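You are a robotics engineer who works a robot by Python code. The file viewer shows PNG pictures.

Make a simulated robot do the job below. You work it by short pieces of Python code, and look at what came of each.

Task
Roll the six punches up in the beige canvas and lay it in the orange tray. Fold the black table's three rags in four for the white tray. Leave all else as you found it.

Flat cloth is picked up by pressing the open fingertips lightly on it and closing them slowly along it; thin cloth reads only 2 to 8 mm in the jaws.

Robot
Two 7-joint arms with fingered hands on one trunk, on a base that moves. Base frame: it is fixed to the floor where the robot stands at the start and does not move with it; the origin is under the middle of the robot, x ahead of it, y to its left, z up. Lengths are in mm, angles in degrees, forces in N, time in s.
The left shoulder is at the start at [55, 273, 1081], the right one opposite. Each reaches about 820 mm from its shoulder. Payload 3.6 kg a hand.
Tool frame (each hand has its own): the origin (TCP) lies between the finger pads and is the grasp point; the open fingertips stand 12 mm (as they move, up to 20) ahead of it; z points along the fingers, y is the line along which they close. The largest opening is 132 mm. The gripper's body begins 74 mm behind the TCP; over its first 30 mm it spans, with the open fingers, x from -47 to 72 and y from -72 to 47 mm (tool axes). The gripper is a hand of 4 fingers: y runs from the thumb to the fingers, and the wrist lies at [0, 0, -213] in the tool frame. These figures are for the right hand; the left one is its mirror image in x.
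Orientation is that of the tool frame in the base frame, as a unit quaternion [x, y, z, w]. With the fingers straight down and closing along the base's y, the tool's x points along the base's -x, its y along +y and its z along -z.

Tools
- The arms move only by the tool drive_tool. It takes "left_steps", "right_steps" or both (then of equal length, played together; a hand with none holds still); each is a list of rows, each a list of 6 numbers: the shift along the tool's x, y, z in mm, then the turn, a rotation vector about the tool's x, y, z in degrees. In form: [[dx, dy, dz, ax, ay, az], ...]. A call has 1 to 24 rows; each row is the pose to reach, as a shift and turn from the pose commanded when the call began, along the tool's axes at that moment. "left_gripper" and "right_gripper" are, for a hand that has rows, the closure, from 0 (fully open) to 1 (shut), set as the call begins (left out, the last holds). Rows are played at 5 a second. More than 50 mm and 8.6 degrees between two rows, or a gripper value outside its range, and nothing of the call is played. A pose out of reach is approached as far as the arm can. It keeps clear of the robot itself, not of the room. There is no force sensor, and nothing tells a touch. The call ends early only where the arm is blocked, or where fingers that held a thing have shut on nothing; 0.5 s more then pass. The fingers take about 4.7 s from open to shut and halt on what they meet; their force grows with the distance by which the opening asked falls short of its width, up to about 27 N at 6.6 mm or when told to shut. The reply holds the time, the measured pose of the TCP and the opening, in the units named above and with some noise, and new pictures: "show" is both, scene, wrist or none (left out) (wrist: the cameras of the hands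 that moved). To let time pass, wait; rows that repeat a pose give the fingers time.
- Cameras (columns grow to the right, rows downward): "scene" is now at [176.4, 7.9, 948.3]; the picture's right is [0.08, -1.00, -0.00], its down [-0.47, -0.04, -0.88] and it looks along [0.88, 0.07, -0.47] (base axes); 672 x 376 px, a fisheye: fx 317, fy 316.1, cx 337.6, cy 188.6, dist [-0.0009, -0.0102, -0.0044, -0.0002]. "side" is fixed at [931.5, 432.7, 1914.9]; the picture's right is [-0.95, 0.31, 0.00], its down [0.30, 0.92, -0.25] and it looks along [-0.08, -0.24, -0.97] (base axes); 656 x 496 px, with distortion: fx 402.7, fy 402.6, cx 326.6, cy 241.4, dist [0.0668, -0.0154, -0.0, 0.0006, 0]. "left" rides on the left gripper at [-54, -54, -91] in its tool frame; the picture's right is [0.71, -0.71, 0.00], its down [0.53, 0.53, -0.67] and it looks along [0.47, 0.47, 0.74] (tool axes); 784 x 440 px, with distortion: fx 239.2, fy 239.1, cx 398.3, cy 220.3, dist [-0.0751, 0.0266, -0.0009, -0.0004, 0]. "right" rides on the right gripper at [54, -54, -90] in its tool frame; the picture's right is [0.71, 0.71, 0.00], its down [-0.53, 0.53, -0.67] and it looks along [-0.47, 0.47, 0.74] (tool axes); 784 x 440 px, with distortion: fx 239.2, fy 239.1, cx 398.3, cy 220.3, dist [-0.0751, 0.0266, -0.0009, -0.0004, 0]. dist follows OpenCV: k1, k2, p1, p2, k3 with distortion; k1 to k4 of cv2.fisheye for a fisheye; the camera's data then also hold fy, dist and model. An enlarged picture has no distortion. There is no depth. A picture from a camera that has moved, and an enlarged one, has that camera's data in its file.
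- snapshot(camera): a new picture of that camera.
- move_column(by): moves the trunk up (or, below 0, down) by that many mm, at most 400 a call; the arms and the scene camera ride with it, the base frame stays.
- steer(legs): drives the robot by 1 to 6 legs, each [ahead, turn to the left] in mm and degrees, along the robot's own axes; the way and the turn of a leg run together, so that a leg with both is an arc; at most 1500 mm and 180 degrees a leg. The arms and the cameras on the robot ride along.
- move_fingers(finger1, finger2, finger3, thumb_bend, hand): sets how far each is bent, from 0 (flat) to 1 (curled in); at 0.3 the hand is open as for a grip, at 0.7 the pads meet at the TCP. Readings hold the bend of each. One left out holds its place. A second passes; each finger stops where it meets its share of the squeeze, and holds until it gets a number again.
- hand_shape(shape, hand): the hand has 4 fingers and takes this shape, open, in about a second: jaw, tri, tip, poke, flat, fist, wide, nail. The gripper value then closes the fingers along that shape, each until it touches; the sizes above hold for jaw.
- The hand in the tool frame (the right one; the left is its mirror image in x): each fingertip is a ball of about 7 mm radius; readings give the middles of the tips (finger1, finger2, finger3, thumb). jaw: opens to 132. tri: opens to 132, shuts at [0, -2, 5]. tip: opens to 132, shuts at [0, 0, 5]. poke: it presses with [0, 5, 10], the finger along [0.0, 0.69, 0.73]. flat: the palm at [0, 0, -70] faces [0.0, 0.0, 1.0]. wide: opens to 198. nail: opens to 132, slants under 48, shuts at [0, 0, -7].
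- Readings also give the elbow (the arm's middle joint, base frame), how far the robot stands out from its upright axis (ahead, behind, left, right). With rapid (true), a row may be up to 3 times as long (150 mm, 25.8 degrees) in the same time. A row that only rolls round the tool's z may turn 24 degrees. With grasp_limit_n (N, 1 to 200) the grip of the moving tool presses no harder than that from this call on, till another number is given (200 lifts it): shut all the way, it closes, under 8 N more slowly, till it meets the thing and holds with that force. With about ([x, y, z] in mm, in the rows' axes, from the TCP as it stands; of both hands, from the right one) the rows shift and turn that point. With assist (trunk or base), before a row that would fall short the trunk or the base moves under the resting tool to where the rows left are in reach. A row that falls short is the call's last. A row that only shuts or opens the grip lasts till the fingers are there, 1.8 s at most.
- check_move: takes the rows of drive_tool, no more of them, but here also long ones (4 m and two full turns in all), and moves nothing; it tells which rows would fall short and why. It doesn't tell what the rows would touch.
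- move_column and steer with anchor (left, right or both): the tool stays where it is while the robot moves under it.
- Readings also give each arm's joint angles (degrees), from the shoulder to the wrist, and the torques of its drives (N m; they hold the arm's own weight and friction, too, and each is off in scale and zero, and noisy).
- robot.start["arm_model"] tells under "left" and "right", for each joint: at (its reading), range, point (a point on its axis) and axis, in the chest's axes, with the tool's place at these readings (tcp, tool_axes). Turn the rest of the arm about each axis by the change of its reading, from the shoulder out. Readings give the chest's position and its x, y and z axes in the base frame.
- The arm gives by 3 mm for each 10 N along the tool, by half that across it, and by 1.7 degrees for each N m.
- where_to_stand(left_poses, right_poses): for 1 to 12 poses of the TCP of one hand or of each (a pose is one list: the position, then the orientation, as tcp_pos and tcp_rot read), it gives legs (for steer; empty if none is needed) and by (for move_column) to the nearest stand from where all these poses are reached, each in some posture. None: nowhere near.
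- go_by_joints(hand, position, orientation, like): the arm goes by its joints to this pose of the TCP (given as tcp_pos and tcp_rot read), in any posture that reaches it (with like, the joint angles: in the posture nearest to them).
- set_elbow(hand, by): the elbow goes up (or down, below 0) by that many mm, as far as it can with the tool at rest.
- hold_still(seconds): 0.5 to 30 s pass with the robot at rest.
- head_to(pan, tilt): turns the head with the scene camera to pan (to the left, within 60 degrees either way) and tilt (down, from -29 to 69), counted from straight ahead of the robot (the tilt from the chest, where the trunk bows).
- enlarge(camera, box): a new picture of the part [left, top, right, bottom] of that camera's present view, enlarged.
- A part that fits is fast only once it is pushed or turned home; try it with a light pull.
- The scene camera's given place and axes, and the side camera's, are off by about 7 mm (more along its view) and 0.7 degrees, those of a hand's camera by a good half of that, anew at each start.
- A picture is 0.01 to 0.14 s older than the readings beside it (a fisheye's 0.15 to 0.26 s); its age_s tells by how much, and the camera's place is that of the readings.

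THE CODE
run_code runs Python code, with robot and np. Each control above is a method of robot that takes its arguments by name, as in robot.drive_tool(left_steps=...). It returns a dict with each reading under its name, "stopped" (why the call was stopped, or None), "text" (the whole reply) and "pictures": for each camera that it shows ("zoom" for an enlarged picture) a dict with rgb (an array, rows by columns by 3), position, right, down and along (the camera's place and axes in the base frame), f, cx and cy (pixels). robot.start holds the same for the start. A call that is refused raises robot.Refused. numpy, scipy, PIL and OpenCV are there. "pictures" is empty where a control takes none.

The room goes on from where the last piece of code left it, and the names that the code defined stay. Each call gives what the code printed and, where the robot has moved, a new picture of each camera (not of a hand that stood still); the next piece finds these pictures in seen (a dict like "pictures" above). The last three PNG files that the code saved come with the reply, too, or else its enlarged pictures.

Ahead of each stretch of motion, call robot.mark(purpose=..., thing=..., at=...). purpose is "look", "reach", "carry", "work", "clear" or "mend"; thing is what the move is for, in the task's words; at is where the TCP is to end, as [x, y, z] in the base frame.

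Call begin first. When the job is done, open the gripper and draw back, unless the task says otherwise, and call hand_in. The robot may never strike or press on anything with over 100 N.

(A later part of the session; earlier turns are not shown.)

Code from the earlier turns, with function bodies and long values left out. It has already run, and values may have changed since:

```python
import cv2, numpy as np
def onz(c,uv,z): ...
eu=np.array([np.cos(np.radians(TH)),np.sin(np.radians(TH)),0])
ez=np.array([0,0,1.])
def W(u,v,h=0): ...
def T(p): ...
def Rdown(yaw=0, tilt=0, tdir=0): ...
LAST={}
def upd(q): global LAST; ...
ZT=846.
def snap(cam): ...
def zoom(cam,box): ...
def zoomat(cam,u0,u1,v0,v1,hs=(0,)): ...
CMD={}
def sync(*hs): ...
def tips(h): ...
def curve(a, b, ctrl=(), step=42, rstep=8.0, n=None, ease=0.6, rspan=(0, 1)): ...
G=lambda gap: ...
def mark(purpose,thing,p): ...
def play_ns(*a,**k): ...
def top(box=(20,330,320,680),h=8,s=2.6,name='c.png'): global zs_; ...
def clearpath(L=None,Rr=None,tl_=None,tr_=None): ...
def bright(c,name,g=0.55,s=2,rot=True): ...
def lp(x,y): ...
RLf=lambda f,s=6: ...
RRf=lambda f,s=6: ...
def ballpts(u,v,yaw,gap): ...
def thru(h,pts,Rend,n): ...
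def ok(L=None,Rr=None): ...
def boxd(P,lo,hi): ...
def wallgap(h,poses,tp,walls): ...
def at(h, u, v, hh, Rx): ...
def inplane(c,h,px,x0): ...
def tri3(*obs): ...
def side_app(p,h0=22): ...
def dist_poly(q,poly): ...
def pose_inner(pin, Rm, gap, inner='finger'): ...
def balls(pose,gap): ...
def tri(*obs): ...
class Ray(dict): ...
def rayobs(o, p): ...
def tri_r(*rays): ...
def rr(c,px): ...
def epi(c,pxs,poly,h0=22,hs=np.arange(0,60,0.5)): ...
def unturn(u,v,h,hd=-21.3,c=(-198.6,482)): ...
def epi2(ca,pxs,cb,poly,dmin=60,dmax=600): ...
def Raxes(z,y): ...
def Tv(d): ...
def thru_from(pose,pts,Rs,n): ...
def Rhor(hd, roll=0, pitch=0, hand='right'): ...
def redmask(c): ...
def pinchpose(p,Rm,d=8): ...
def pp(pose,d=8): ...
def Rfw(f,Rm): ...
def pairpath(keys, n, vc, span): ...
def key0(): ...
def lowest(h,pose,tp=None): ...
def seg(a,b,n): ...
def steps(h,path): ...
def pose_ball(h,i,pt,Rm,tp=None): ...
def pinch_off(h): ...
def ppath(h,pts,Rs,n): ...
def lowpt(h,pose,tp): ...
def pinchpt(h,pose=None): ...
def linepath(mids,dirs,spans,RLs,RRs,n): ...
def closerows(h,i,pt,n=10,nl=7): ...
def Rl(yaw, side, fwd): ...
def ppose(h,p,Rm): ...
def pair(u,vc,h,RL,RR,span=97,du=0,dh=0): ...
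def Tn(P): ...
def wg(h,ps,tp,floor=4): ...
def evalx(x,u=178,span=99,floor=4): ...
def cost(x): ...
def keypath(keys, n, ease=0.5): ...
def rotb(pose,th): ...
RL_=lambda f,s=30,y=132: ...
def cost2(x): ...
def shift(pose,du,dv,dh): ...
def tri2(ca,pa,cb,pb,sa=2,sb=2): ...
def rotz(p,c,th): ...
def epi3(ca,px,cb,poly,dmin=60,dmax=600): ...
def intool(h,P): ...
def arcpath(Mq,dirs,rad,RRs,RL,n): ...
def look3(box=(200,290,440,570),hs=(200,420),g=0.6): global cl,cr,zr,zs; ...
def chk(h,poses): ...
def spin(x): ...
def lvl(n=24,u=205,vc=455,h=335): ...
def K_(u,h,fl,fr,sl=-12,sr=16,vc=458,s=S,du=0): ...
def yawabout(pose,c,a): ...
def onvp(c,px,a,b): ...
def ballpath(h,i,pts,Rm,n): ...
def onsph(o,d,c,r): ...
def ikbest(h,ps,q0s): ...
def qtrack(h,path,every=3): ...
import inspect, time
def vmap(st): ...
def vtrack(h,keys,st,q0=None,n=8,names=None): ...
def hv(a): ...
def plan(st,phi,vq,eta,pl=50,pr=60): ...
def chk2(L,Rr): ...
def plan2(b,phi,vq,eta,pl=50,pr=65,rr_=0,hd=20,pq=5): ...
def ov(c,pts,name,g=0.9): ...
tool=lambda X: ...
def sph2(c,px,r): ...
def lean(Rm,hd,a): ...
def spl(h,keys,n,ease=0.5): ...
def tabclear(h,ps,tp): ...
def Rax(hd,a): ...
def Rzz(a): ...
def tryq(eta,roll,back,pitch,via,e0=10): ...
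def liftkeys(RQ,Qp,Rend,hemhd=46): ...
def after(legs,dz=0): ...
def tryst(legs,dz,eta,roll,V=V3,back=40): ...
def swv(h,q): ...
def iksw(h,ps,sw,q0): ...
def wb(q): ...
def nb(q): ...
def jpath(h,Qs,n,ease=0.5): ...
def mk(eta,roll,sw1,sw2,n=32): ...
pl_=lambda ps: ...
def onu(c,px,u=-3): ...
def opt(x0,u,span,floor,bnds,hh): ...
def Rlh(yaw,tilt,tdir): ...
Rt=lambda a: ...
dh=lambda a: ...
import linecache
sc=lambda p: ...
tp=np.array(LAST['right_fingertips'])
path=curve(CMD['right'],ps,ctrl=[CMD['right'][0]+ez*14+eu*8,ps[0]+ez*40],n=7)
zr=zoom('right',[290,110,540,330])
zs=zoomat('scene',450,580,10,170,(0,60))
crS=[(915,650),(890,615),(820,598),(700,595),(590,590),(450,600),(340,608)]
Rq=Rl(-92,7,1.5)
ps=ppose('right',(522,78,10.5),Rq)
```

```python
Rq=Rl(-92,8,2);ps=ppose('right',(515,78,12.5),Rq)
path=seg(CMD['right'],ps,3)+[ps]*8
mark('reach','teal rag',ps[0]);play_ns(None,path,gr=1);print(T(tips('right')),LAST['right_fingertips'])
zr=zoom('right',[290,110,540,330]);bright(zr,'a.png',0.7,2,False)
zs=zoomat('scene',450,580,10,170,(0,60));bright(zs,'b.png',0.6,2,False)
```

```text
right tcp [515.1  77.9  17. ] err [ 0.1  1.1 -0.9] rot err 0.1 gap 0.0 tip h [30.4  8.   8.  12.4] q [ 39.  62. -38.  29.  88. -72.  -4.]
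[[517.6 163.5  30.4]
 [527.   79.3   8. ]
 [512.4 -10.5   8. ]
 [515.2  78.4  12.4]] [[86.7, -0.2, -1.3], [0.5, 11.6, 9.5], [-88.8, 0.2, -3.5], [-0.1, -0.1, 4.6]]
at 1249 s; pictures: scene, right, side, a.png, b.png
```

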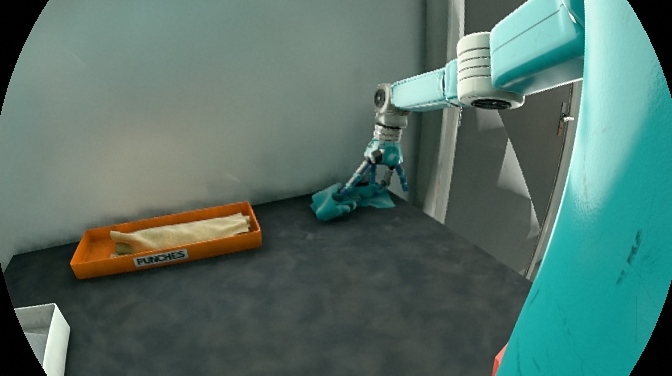

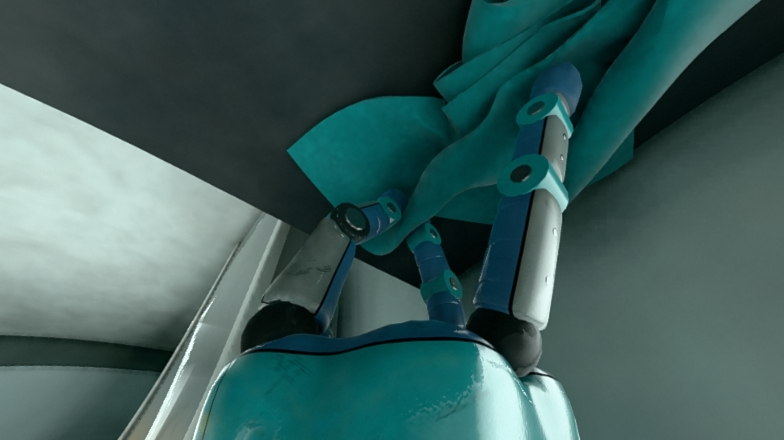

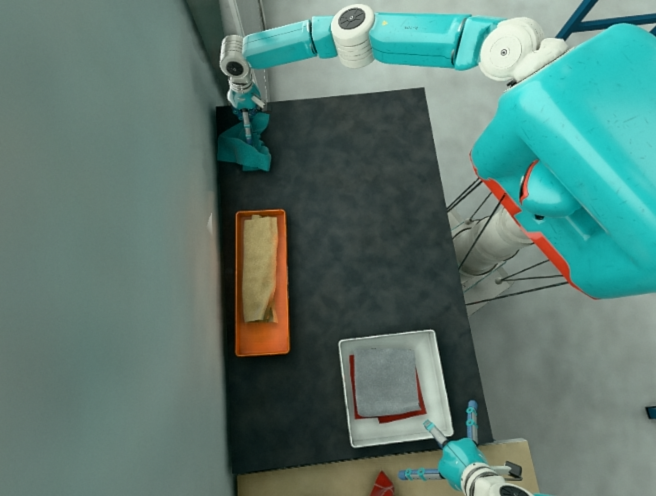

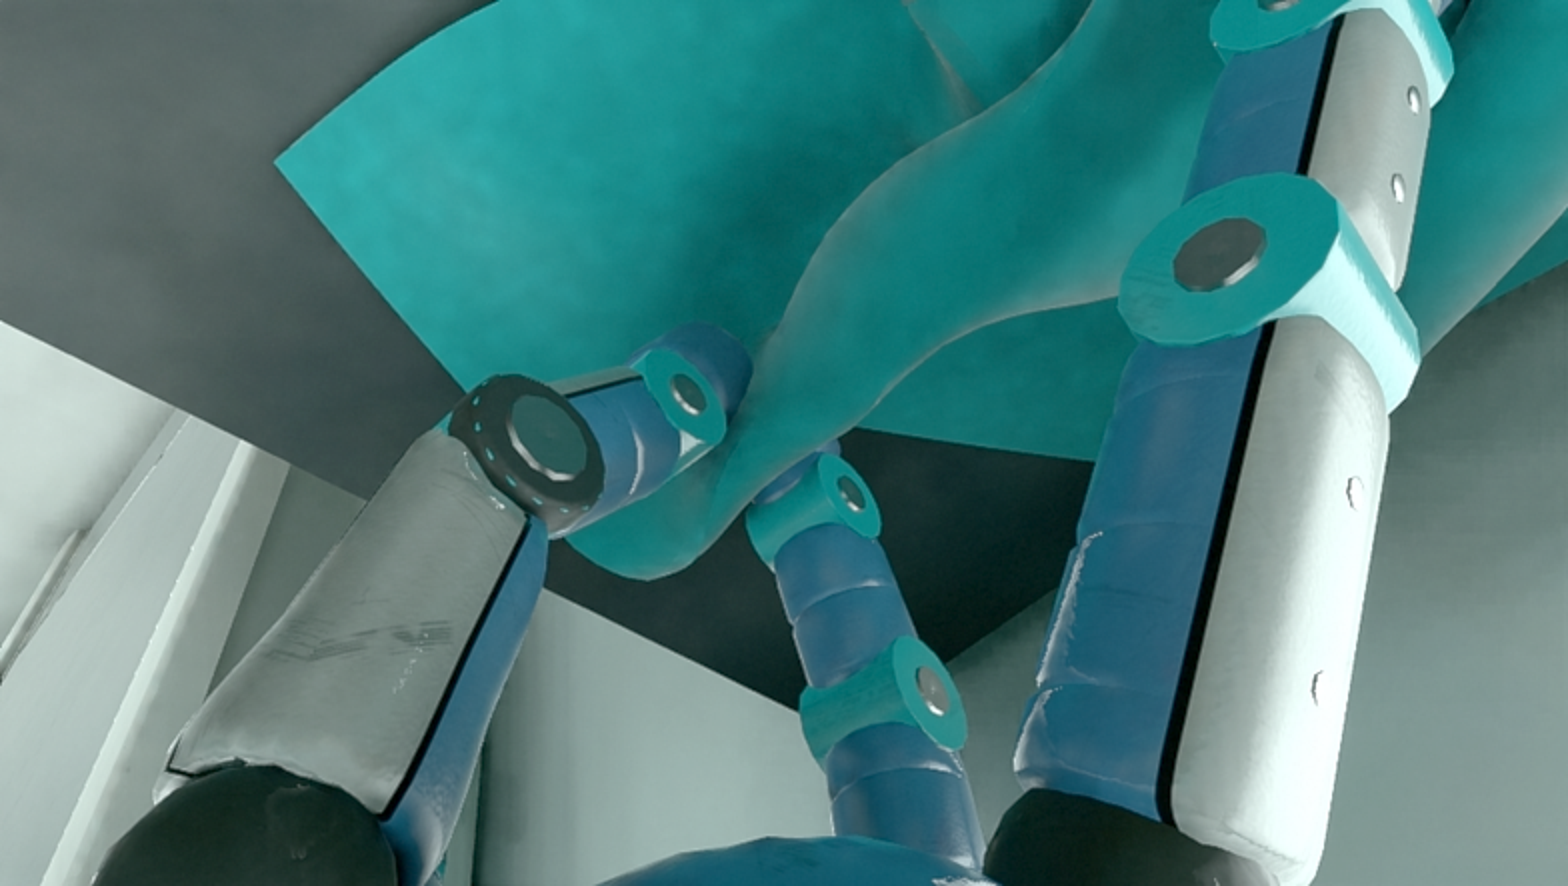

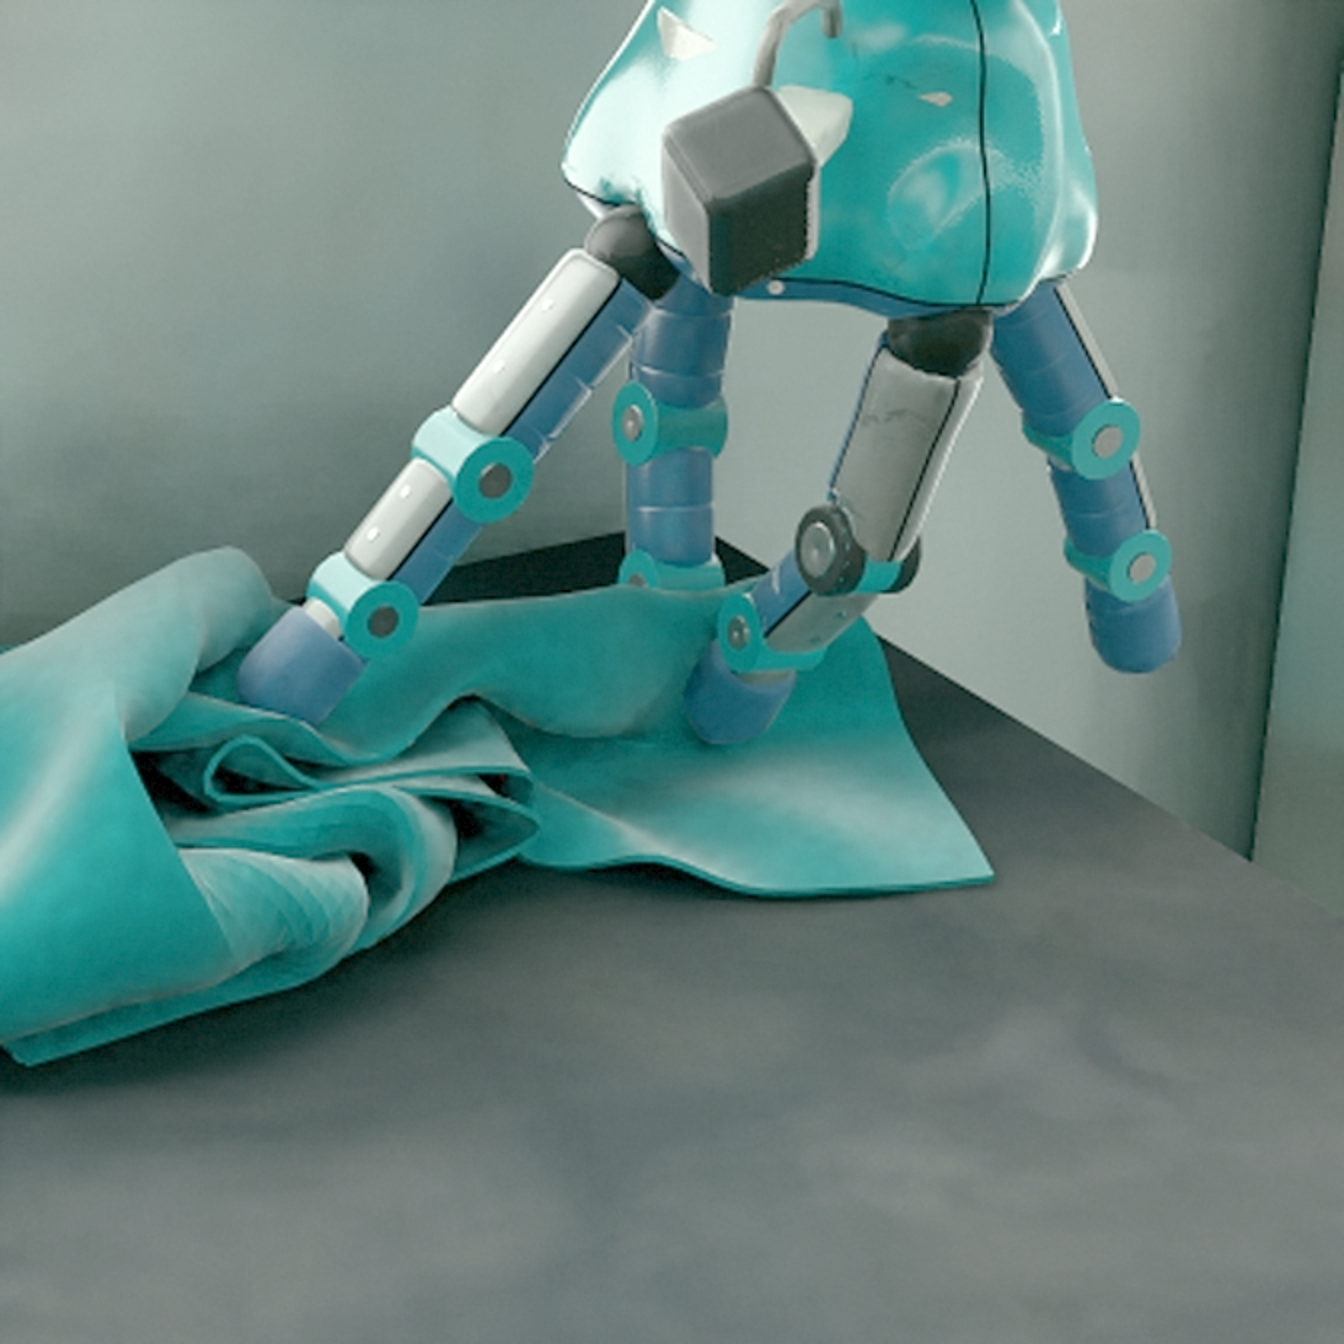

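```python
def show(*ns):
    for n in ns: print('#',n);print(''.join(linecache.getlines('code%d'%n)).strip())
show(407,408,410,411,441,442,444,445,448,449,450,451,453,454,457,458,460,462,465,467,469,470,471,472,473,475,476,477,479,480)
```

```text
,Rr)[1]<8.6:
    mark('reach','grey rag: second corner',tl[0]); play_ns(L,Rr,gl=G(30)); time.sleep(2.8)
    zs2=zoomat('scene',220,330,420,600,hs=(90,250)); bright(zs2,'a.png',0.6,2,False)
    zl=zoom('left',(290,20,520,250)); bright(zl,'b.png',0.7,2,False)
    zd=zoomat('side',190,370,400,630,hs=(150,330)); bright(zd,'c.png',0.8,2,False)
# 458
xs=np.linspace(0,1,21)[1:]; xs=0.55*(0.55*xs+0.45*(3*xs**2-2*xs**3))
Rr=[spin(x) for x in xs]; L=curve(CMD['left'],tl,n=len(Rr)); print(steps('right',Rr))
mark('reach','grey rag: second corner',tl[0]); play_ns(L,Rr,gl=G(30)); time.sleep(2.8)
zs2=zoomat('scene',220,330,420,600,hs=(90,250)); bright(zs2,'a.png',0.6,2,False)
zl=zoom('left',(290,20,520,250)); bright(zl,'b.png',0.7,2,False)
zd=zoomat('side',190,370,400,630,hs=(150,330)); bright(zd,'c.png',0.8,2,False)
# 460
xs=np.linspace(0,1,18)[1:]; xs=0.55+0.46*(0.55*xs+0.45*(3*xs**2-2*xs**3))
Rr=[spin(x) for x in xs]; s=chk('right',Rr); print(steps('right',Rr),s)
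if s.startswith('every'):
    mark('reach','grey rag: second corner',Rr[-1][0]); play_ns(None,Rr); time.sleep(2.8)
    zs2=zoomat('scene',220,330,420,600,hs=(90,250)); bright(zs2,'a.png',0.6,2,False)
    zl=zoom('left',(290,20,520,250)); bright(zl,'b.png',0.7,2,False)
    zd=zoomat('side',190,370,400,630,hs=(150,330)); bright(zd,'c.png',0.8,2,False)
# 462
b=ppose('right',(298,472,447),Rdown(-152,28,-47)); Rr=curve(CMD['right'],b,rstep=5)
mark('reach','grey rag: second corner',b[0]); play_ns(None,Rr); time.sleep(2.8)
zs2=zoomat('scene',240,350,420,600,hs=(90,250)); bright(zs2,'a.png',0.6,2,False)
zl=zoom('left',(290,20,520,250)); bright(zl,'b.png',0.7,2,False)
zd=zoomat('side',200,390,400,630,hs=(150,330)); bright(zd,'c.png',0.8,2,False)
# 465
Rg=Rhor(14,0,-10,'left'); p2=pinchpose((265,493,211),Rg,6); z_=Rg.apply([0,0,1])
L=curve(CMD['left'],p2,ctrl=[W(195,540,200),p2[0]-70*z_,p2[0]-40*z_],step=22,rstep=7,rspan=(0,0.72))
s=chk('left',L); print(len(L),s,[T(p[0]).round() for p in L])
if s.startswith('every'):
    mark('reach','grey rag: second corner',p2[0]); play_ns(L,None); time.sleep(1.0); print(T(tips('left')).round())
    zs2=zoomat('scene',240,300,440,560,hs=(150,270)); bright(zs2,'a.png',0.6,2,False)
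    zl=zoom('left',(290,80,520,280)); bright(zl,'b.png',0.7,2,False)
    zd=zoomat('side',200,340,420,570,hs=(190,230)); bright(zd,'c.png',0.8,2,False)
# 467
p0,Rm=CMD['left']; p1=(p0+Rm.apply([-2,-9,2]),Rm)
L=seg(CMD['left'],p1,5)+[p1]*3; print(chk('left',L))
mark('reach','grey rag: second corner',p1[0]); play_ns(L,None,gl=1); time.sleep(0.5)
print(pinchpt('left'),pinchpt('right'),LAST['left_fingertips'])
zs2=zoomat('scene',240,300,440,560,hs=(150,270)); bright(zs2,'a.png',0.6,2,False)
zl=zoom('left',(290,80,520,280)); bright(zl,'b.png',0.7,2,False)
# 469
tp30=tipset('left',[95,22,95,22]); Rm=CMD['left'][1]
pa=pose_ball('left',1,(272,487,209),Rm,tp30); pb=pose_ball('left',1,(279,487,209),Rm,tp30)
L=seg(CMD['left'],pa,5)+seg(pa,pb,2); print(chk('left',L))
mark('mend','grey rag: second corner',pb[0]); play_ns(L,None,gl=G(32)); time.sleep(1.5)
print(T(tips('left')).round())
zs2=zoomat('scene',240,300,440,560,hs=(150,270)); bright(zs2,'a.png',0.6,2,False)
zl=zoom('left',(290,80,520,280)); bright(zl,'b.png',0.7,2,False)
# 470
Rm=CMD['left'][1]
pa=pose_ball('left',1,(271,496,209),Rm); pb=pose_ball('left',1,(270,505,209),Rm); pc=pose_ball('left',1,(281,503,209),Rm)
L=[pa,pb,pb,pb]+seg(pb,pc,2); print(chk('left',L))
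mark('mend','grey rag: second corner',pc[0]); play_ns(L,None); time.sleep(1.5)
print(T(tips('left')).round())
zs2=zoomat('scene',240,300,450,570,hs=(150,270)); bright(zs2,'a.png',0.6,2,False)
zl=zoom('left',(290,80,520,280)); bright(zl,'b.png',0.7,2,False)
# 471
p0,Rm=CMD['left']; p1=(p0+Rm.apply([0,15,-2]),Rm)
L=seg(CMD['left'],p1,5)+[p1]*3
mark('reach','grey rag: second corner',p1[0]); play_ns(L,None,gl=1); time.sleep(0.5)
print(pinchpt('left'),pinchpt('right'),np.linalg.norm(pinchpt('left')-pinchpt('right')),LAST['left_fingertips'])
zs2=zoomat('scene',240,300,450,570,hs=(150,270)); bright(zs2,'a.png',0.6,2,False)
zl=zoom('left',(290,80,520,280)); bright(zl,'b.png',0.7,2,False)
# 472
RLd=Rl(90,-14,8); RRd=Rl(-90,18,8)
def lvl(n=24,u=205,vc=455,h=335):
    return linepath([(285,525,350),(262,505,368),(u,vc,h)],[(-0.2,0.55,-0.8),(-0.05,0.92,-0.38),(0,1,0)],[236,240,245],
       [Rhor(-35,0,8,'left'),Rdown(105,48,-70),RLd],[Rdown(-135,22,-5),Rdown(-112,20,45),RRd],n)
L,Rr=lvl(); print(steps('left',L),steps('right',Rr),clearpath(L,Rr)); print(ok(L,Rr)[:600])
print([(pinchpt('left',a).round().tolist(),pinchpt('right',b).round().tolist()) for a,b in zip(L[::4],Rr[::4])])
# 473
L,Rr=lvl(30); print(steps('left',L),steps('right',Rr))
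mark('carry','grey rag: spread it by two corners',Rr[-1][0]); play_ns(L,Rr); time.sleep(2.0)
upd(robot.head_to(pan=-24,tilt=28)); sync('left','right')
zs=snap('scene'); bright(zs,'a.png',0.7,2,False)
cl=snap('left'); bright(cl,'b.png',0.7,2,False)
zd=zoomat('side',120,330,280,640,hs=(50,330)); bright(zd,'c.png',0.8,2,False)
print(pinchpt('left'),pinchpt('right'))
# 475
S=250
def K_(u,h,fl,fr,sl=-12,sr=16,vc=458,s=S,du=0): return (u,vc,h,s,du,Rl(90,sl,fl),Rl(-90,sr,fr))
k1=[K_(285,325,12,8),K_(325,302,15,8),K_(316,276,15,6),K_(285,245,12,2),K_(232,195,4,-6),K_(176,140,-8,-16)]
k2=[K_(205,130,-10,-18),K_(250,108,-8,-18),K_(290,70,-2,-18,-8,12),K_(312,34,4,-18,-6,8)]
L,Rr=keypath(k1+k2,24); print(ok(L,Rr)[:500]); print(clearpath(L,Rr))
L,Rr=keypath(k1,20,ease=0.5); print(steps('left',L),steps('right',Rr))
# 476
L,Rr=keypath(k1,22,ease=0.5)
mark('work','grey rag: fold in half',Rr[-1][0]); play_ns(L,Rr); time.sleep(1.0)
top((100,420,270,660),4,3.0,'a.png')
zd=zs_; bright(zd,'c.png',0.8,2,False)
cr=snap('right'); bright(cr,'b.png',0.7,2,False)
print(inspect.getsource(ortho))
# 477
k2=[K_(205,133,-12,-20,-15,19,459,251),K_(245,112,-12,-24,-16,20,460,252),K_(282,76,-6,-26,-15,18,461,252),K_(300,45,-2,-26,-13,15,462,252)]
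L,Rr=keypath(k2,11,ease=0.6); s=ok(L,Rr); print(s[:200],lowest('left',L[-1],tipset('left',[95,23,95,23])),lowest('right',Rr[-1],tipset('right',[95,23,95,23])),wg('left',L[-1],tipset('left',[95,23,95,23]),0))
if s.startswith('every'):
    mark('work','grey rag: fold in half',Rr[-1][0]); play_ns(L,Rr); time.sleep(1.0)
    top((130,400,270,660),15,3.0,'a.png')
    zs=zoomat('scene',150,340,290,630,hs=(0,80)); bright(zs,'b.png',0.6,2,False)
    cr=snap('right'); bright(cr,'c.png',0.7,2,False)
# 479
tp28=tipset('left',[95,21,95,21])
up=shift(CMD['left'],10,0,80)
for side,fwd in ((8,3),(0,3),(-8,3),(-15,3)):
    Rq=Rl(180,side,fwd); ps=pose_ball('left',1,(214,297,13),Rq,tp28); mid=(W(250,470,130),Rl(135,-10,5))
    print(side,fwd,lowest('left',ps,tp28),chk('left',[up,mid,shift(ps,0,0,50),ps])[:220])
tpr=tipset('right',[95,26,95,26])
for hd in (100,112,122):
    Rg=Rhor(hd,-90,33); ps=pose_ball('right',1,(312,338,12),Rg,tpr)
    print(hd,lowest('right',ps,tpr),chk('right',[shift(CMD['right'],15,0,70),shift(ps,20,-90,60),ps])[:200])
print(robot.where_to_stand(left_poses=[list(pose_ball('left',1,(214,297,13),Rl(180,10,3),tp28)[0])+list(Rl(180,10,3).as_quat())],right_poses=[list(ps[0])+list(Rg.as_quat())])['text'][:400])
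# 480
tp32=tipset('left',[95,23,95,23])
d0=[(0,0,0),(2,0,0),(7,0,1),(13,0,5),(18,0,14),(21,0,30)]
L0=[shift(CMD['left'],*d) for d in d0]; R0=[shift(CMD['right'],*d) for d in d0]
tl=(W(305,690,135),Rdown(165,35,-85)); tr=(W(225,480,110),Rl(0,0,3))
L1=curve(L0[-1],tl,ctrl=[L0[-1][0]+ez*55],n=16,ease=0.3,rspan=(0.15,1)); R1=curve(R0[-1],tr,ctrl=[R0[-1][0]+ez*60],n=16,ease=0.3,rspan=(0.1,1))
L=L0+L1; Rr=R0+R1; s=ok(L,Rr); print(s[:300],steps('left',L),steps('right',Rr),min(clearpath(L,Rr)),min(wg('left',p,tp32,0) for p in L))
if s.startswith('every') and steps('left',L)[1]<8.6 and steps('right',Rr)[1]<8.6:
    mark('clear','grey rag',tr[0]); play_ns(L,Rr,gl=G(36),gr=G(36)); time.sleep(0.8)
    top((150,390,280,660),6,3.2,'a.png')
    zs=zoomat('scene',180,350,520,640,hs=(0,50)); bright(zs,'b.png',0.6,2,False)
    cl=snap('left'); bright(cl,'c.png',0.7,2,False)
at 1249 s; pictures: none, as the robot has not moved
```

```python
sync('left','right')
cp=np.array(LAST['chest position']);ca=LAST['chest axes']
R0=CMD['right'][1]
keys=[ppose('right',(512,84,70),Rl(-93,8,5)),ppose('right',(465,120,220),Rl(-100,8,14)),ppose('right',(370,260,385),Rdown(-120,20,25)),ppose('right',(300,420,432),Rdown(-142,22,40)),ppose('right',(285,520,435),Rdown(-155,22,48))]
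Rr=spl('right',keys,34)
tl=(W(190,720,225),Rhor(-45,0,5,'left'))
L=[CMD['left']]*8+curve(CMD['left'],tl,ctrl=[W(170,860,250)],n=26)
print(steps('left',L),steps('right',Rr),clearpath(L,Rr)[-8:])
print(chk2(L[1::2],Rr[1::2]));qtrack('right',Rr,5);qtrack('left',L,5)
print([int(wg('left',p,LAST['left_fingertips'])) for p in L])
```

```text
(np.float64(8.5), np.float64(4.3)) (np.float64(24.3), np.float64(3.0)) [375, 348, 322, 297, 274, 252, 232, 214]
every row is in reach
right 4 [497.  88. 114.] [ 26.  80. -31.  65.  92. -72.  19.] 0.0 elbow [189.   9. 371.] wrist [470.  58. 323.]
right 9 [463. 115. 213.] [ 16.  98. -24.  89. 100. -66.  36.] 0.1 elbow [150. -25. 455.] wrist [415.  85. 418.]
right 14 [419. 168. 308.] [ 15. 115. -18. 104. 110. -64.  57.] 0.0 elbow [119. -16. 540.] wrist [362. 138. 510.]
right 19 [370. 249. 383.] [  3. 122.   8. 113. 114. -70.  83.] 0.2 elbow [109.   5. 581.] wrist [305. 218. 583.]
right 24 [321. 345. 425.] [ -5. 139.  21. 114. 129. -62. 104.] 0.0 elbow [ 92.  68. 650.] wrist [258. 303. 624.]
right 29 [290. 444. 440.] [-25. 145.  50. 109. 128. -63. 131.] 0.3 elbow [127. 121. 656.] wrist [231. 391. 638.]
right 33 [281. 523. 442.] [-57. 145.  90. 100. 112. -77. 155.] 51.0 elbow [192. 141. 599.] wrist [247. 421. 652.]
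left 4 [173. 911. 201.] [ 73.  57. -69.  82. -73.  72. 132.] 0.0 elbow [-156. 1011.  414.] wrist [132. 983. 397.]
left 9 [173. 900. 210.] [ 72.  59. -67.  88. -75.  67. 131.] 0.0 elbow [-171. 1018.  415.] wrist [115. 973. 401.]
left 14 [174. 867. 225.] [ 67.  64. -64. 102. -81.  53. 126.] 0.0 elbow [-203. 1028.  409.] wrist [ 74. 945. 397.]
left 19 [177. 827. 233.] [ 60.  66. -62. 112. -90.  37. 119.] 0.0 elbow [-224. 1032.  389.] wrist [ 41. 919. 369.]
left 24 [181. 785. 233.] [ 53.  63. -61. 115. -97.  21. 105.] 0.2 elbow [-231. 1028.  355.] wrist [ 25. 897. 325.]
left 29 [186. 747. 229.] [ 43.  56. -56. 113. -79.  14.  64.] 0.3 elbow [-230. 1010.  300.] wrist [ 28. 881. 278.]
left 33 [190. 720. 225.] [ 31.  42. -42. 107. -68.  25.  31.] 0.2 elbow [-233.  965.  222.] wrist [ 40. 870. 244.]
[130, 130, 130, 130, 130, 130, 130, 130, 135, 139, 144, 148, 146, 143, 141, 137, 134, 130, 126, 121, 117, 113, 109, 105, 102, 100, 98, 98, 95, 90, 86, 82, 79, 76]
at 1249 s; pictures: scene, side
```

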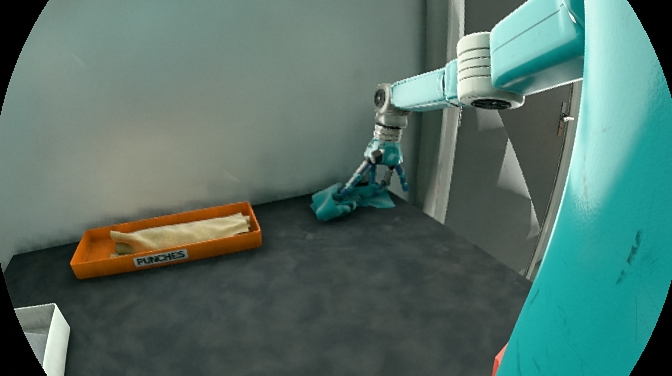

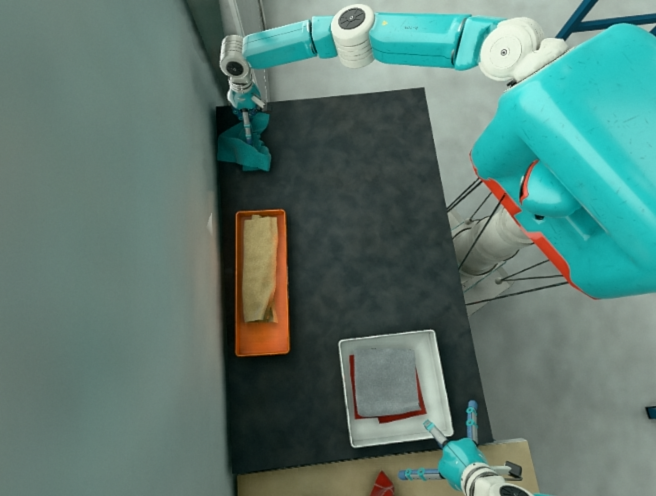

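```python
keys=[ppose('right',(512,84,70),Rl(-93,8,5)),ppose('right',(465,120,220),Rl(-100,8,14)),ppose('right',(370,255,370),Rdown(-118,22,25)),ppose('right',(305,410,412),Rdown(-136,25,42)),ppose('right',(290,510,415),Rdown(-146,26,50))]
Rr=spl('right',keys,32)
L=[CMD['left']]*6+curve(CMD['left'],tl,ctrl=[W(170,860,250)],n=26)
s=chk2(L[1::2],Rr[1::2]);print(s,steps('right',Rr),min(clearpath(L,Rr)))
if s.startswith('every'):
    mark('carry','teal rag: hang it',Rr[-1][0]);play_ns(L,Rr,gl=G(36));print(LAST['right_fingertips'])
    upd(robot.head_to(pan=-34,tilt=8));sync('left','right');time.sleep(2.5)
    zs=zoomat('scene',230,350,420,600,hs=(50,440));bright(zs,'a.png',0.6,2,False)
    cl=snap('left');bright(cl,'b.png',0.7,2,False)
    zd=zoomat('side',190,390,400,620,hs=(100,400));bright(zd,'c.png',0.8,2,False)
```

```text
every row is in reach (np.float64(25.1), np.float64(2.9)) 211
left tcp [190.6 719.8 225.4] err [ 0.6 -0.2  0.4] rot err 0.3 gap 36.0 tip h [133.9 224.5 321.  225.4] q [ 32.  43. -42. 107. -67.  25.  31.]
right tcp [284.  511.  422.3] err [-0.5 -1.2  0.4] rot err 0.4 gap 0.0 tip h [456.  412.5 386.7 418. ] q [-57. 147.  88. 107. 108. -70. 148.]
[[82.9, -0.4, 1.8], [-0.5, 10.9, 9.2], [-74.8, 0.2, 4.2], [0.0, 2.0, 4.5]]
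at 1259 s; pictures: scene, right, left, side, a.png, b.png, c.png
```

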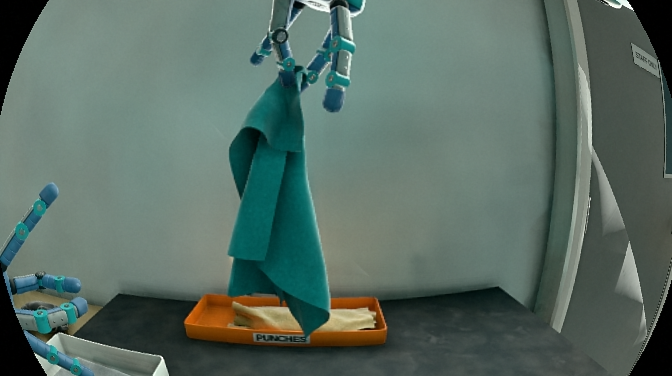

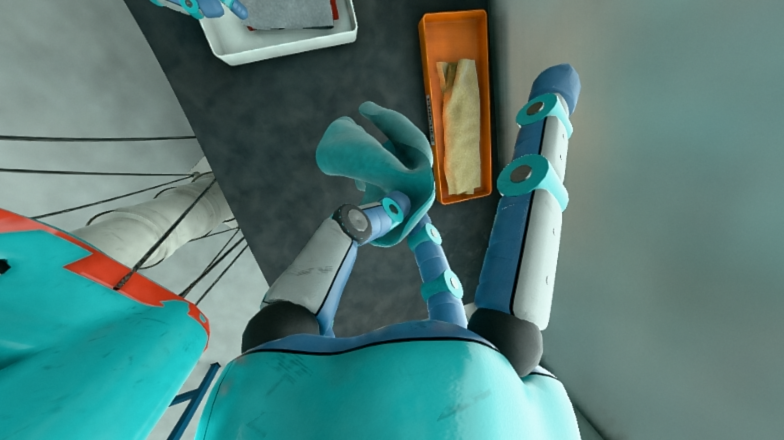

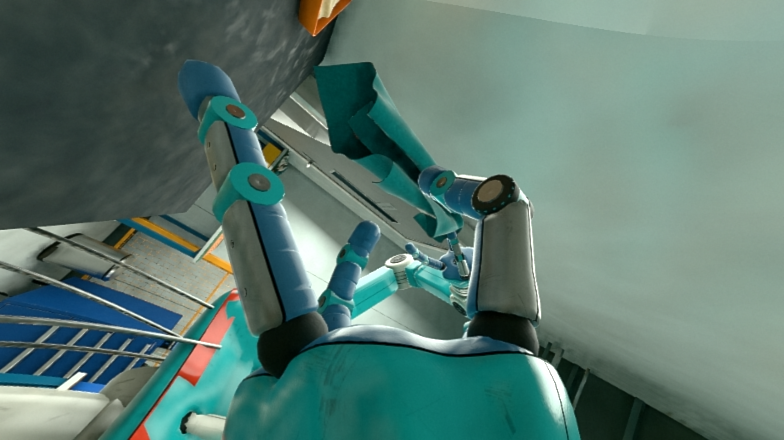

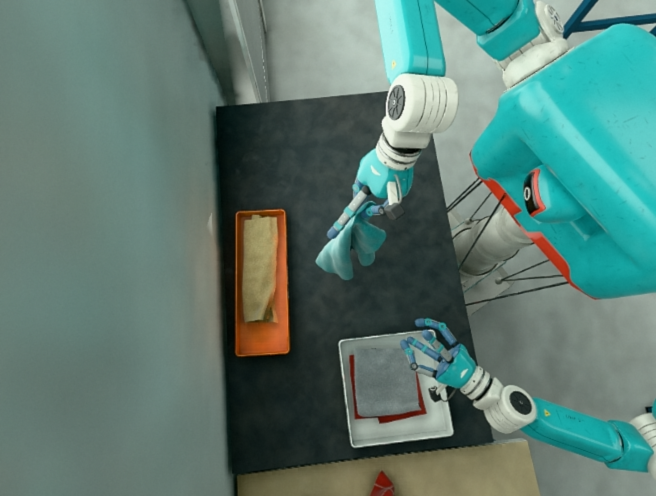

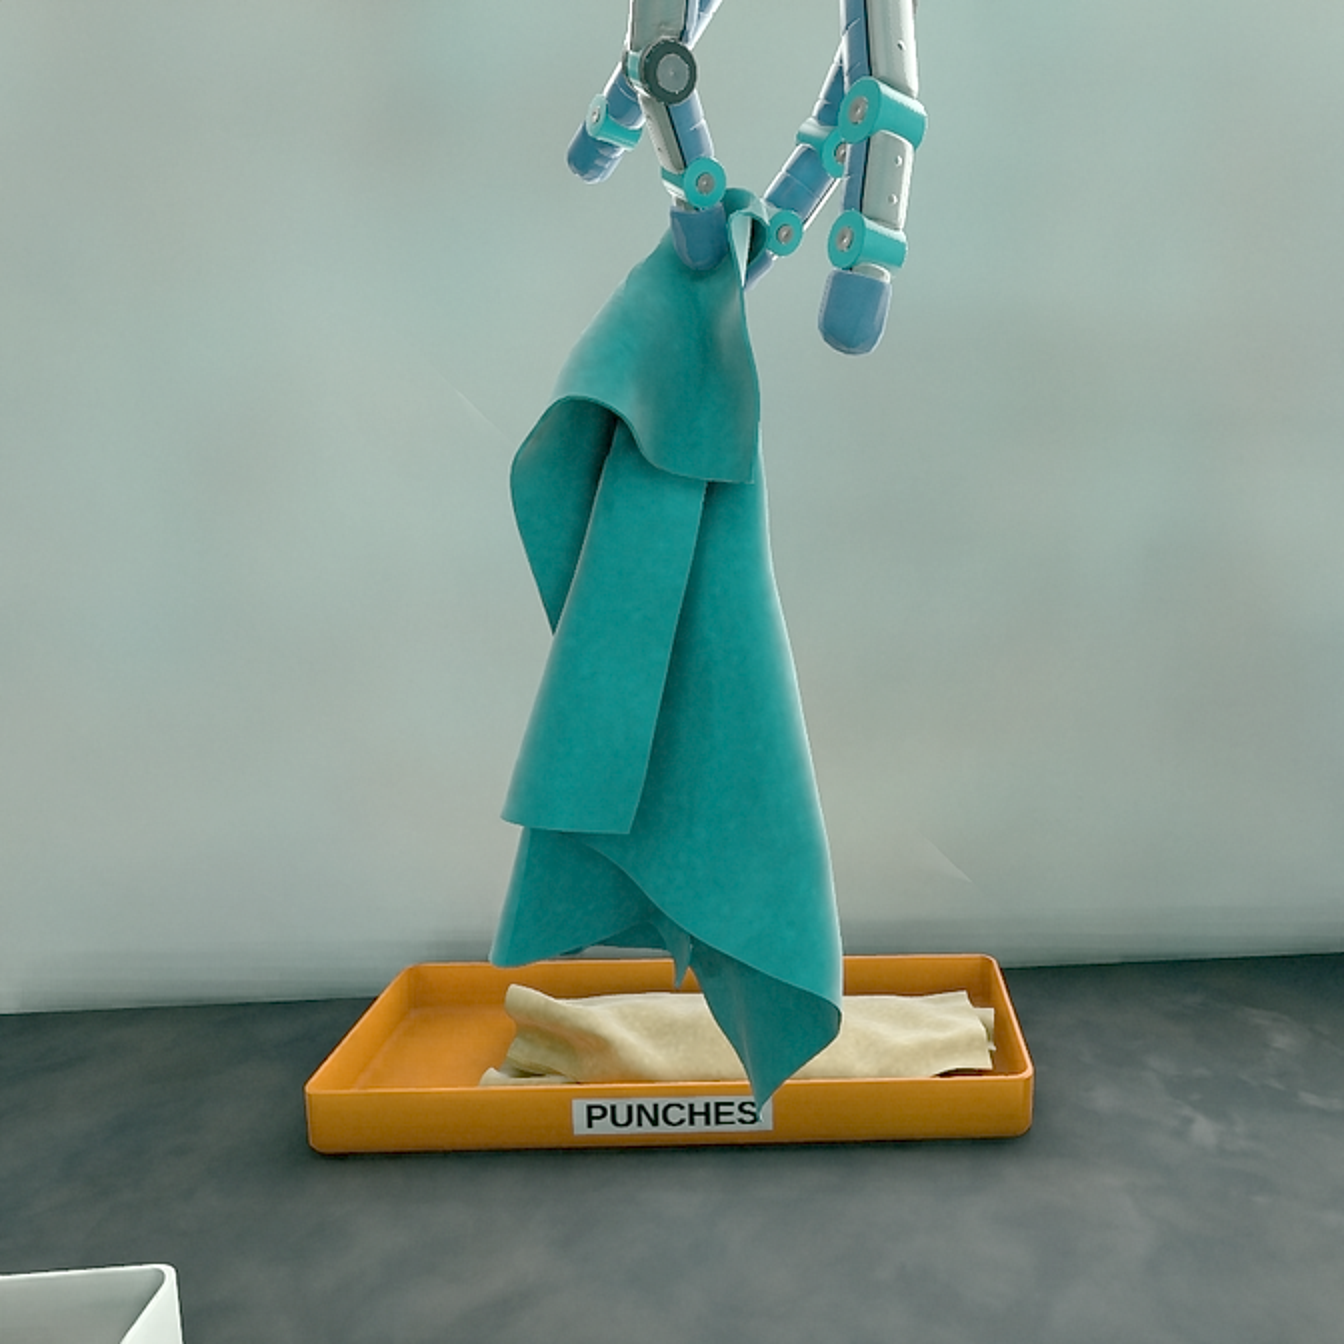

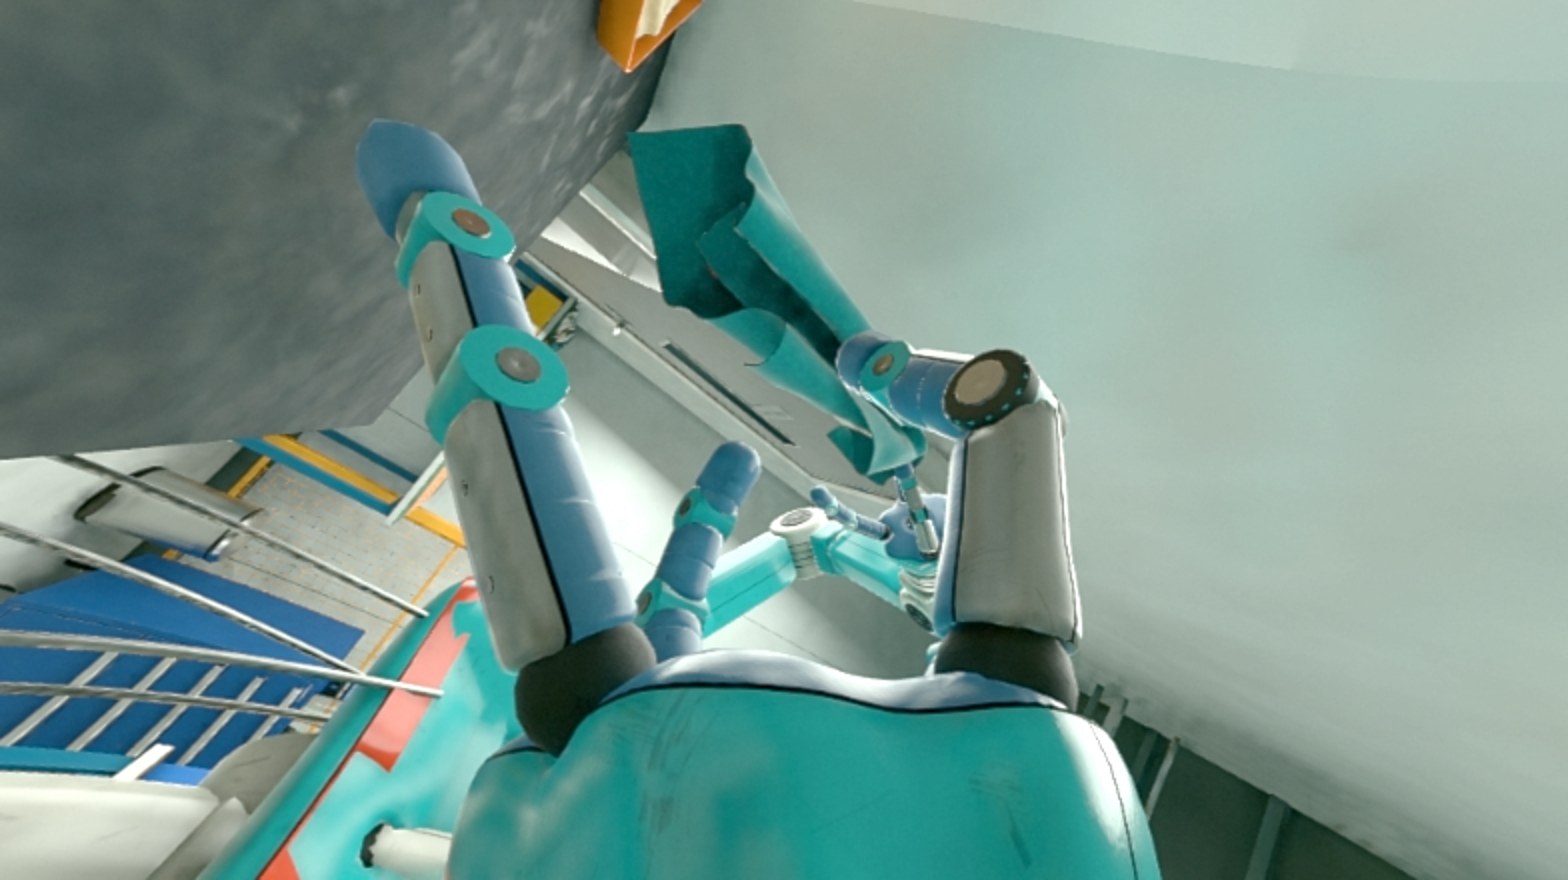

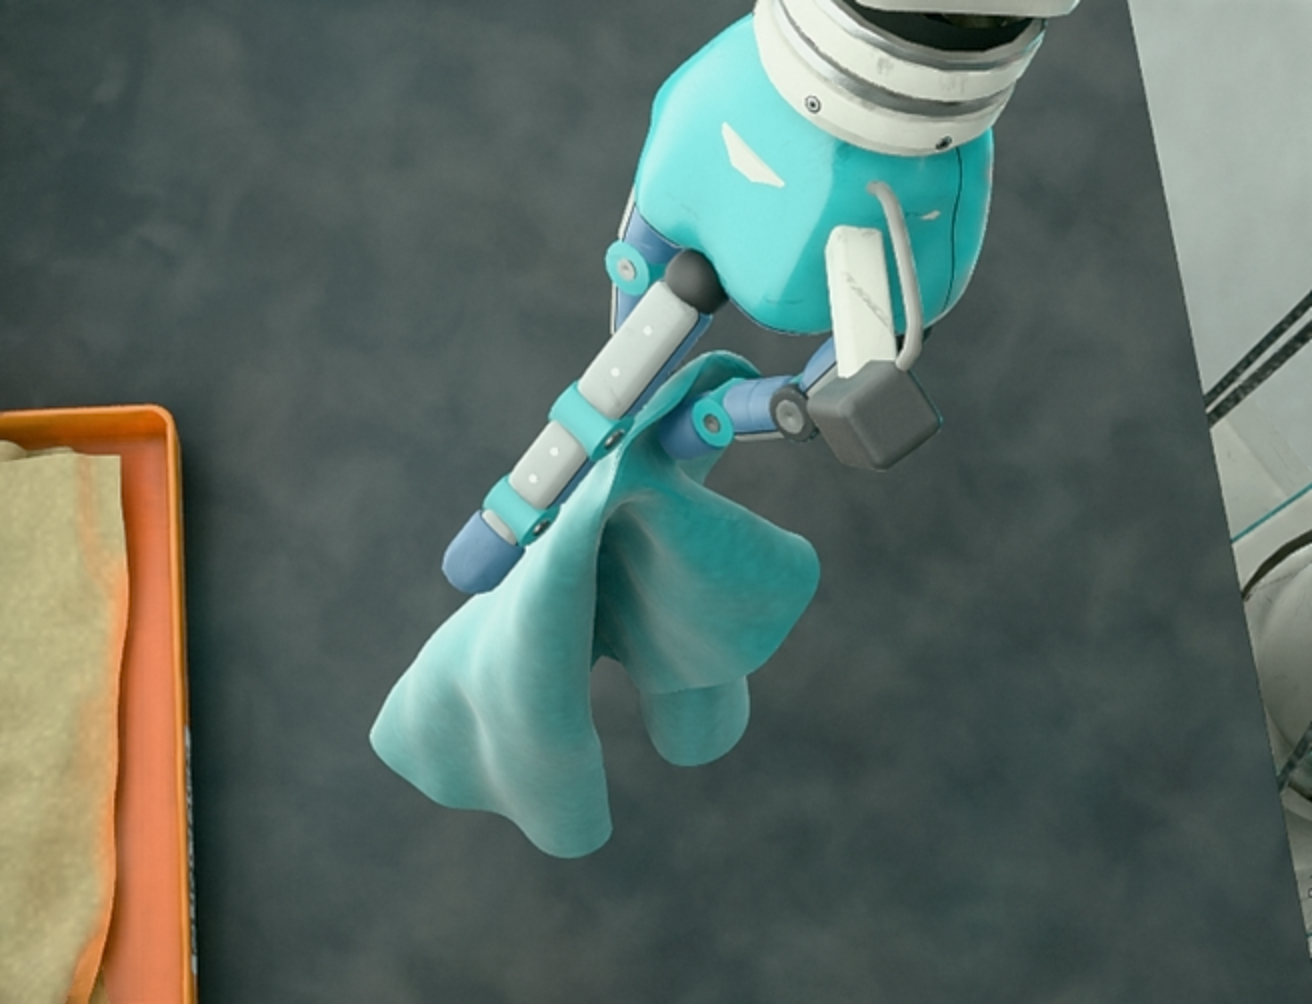

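```python
zl=zoom('left',(295,45,475,255));bright(zl,'a.png',0.6,2,False)
zs2=zoomat('scene',260,330,450,570,hs=(70,240));bright(zs2,'b.png',0.55,2,False)
zr=zoom('right',(300,85,450,255));bright(zr,'c.png',0.7,2,False)
for n,a,b in [('C',(760,1118),(628,133)),('B',(630,834),(745,365)),('D',(678,988),(697,243)),('A',(752,484),(828,435))]: print(n,tri2(zs,a,cl,b))
```

```text
C (array([325.5, 501. , 105.6]), [1.9, 1.9])
B (array([248.2, 534.8, 248.5]), [2.8, 2.8])
D (array([290.7, 526.8, 179.3]), [2.7, 2.7])
A (array([259.9, 501. , 344.1]), [3.0, 3.0])
at 1259 s; pictures: a.png, b.png, c.png
```

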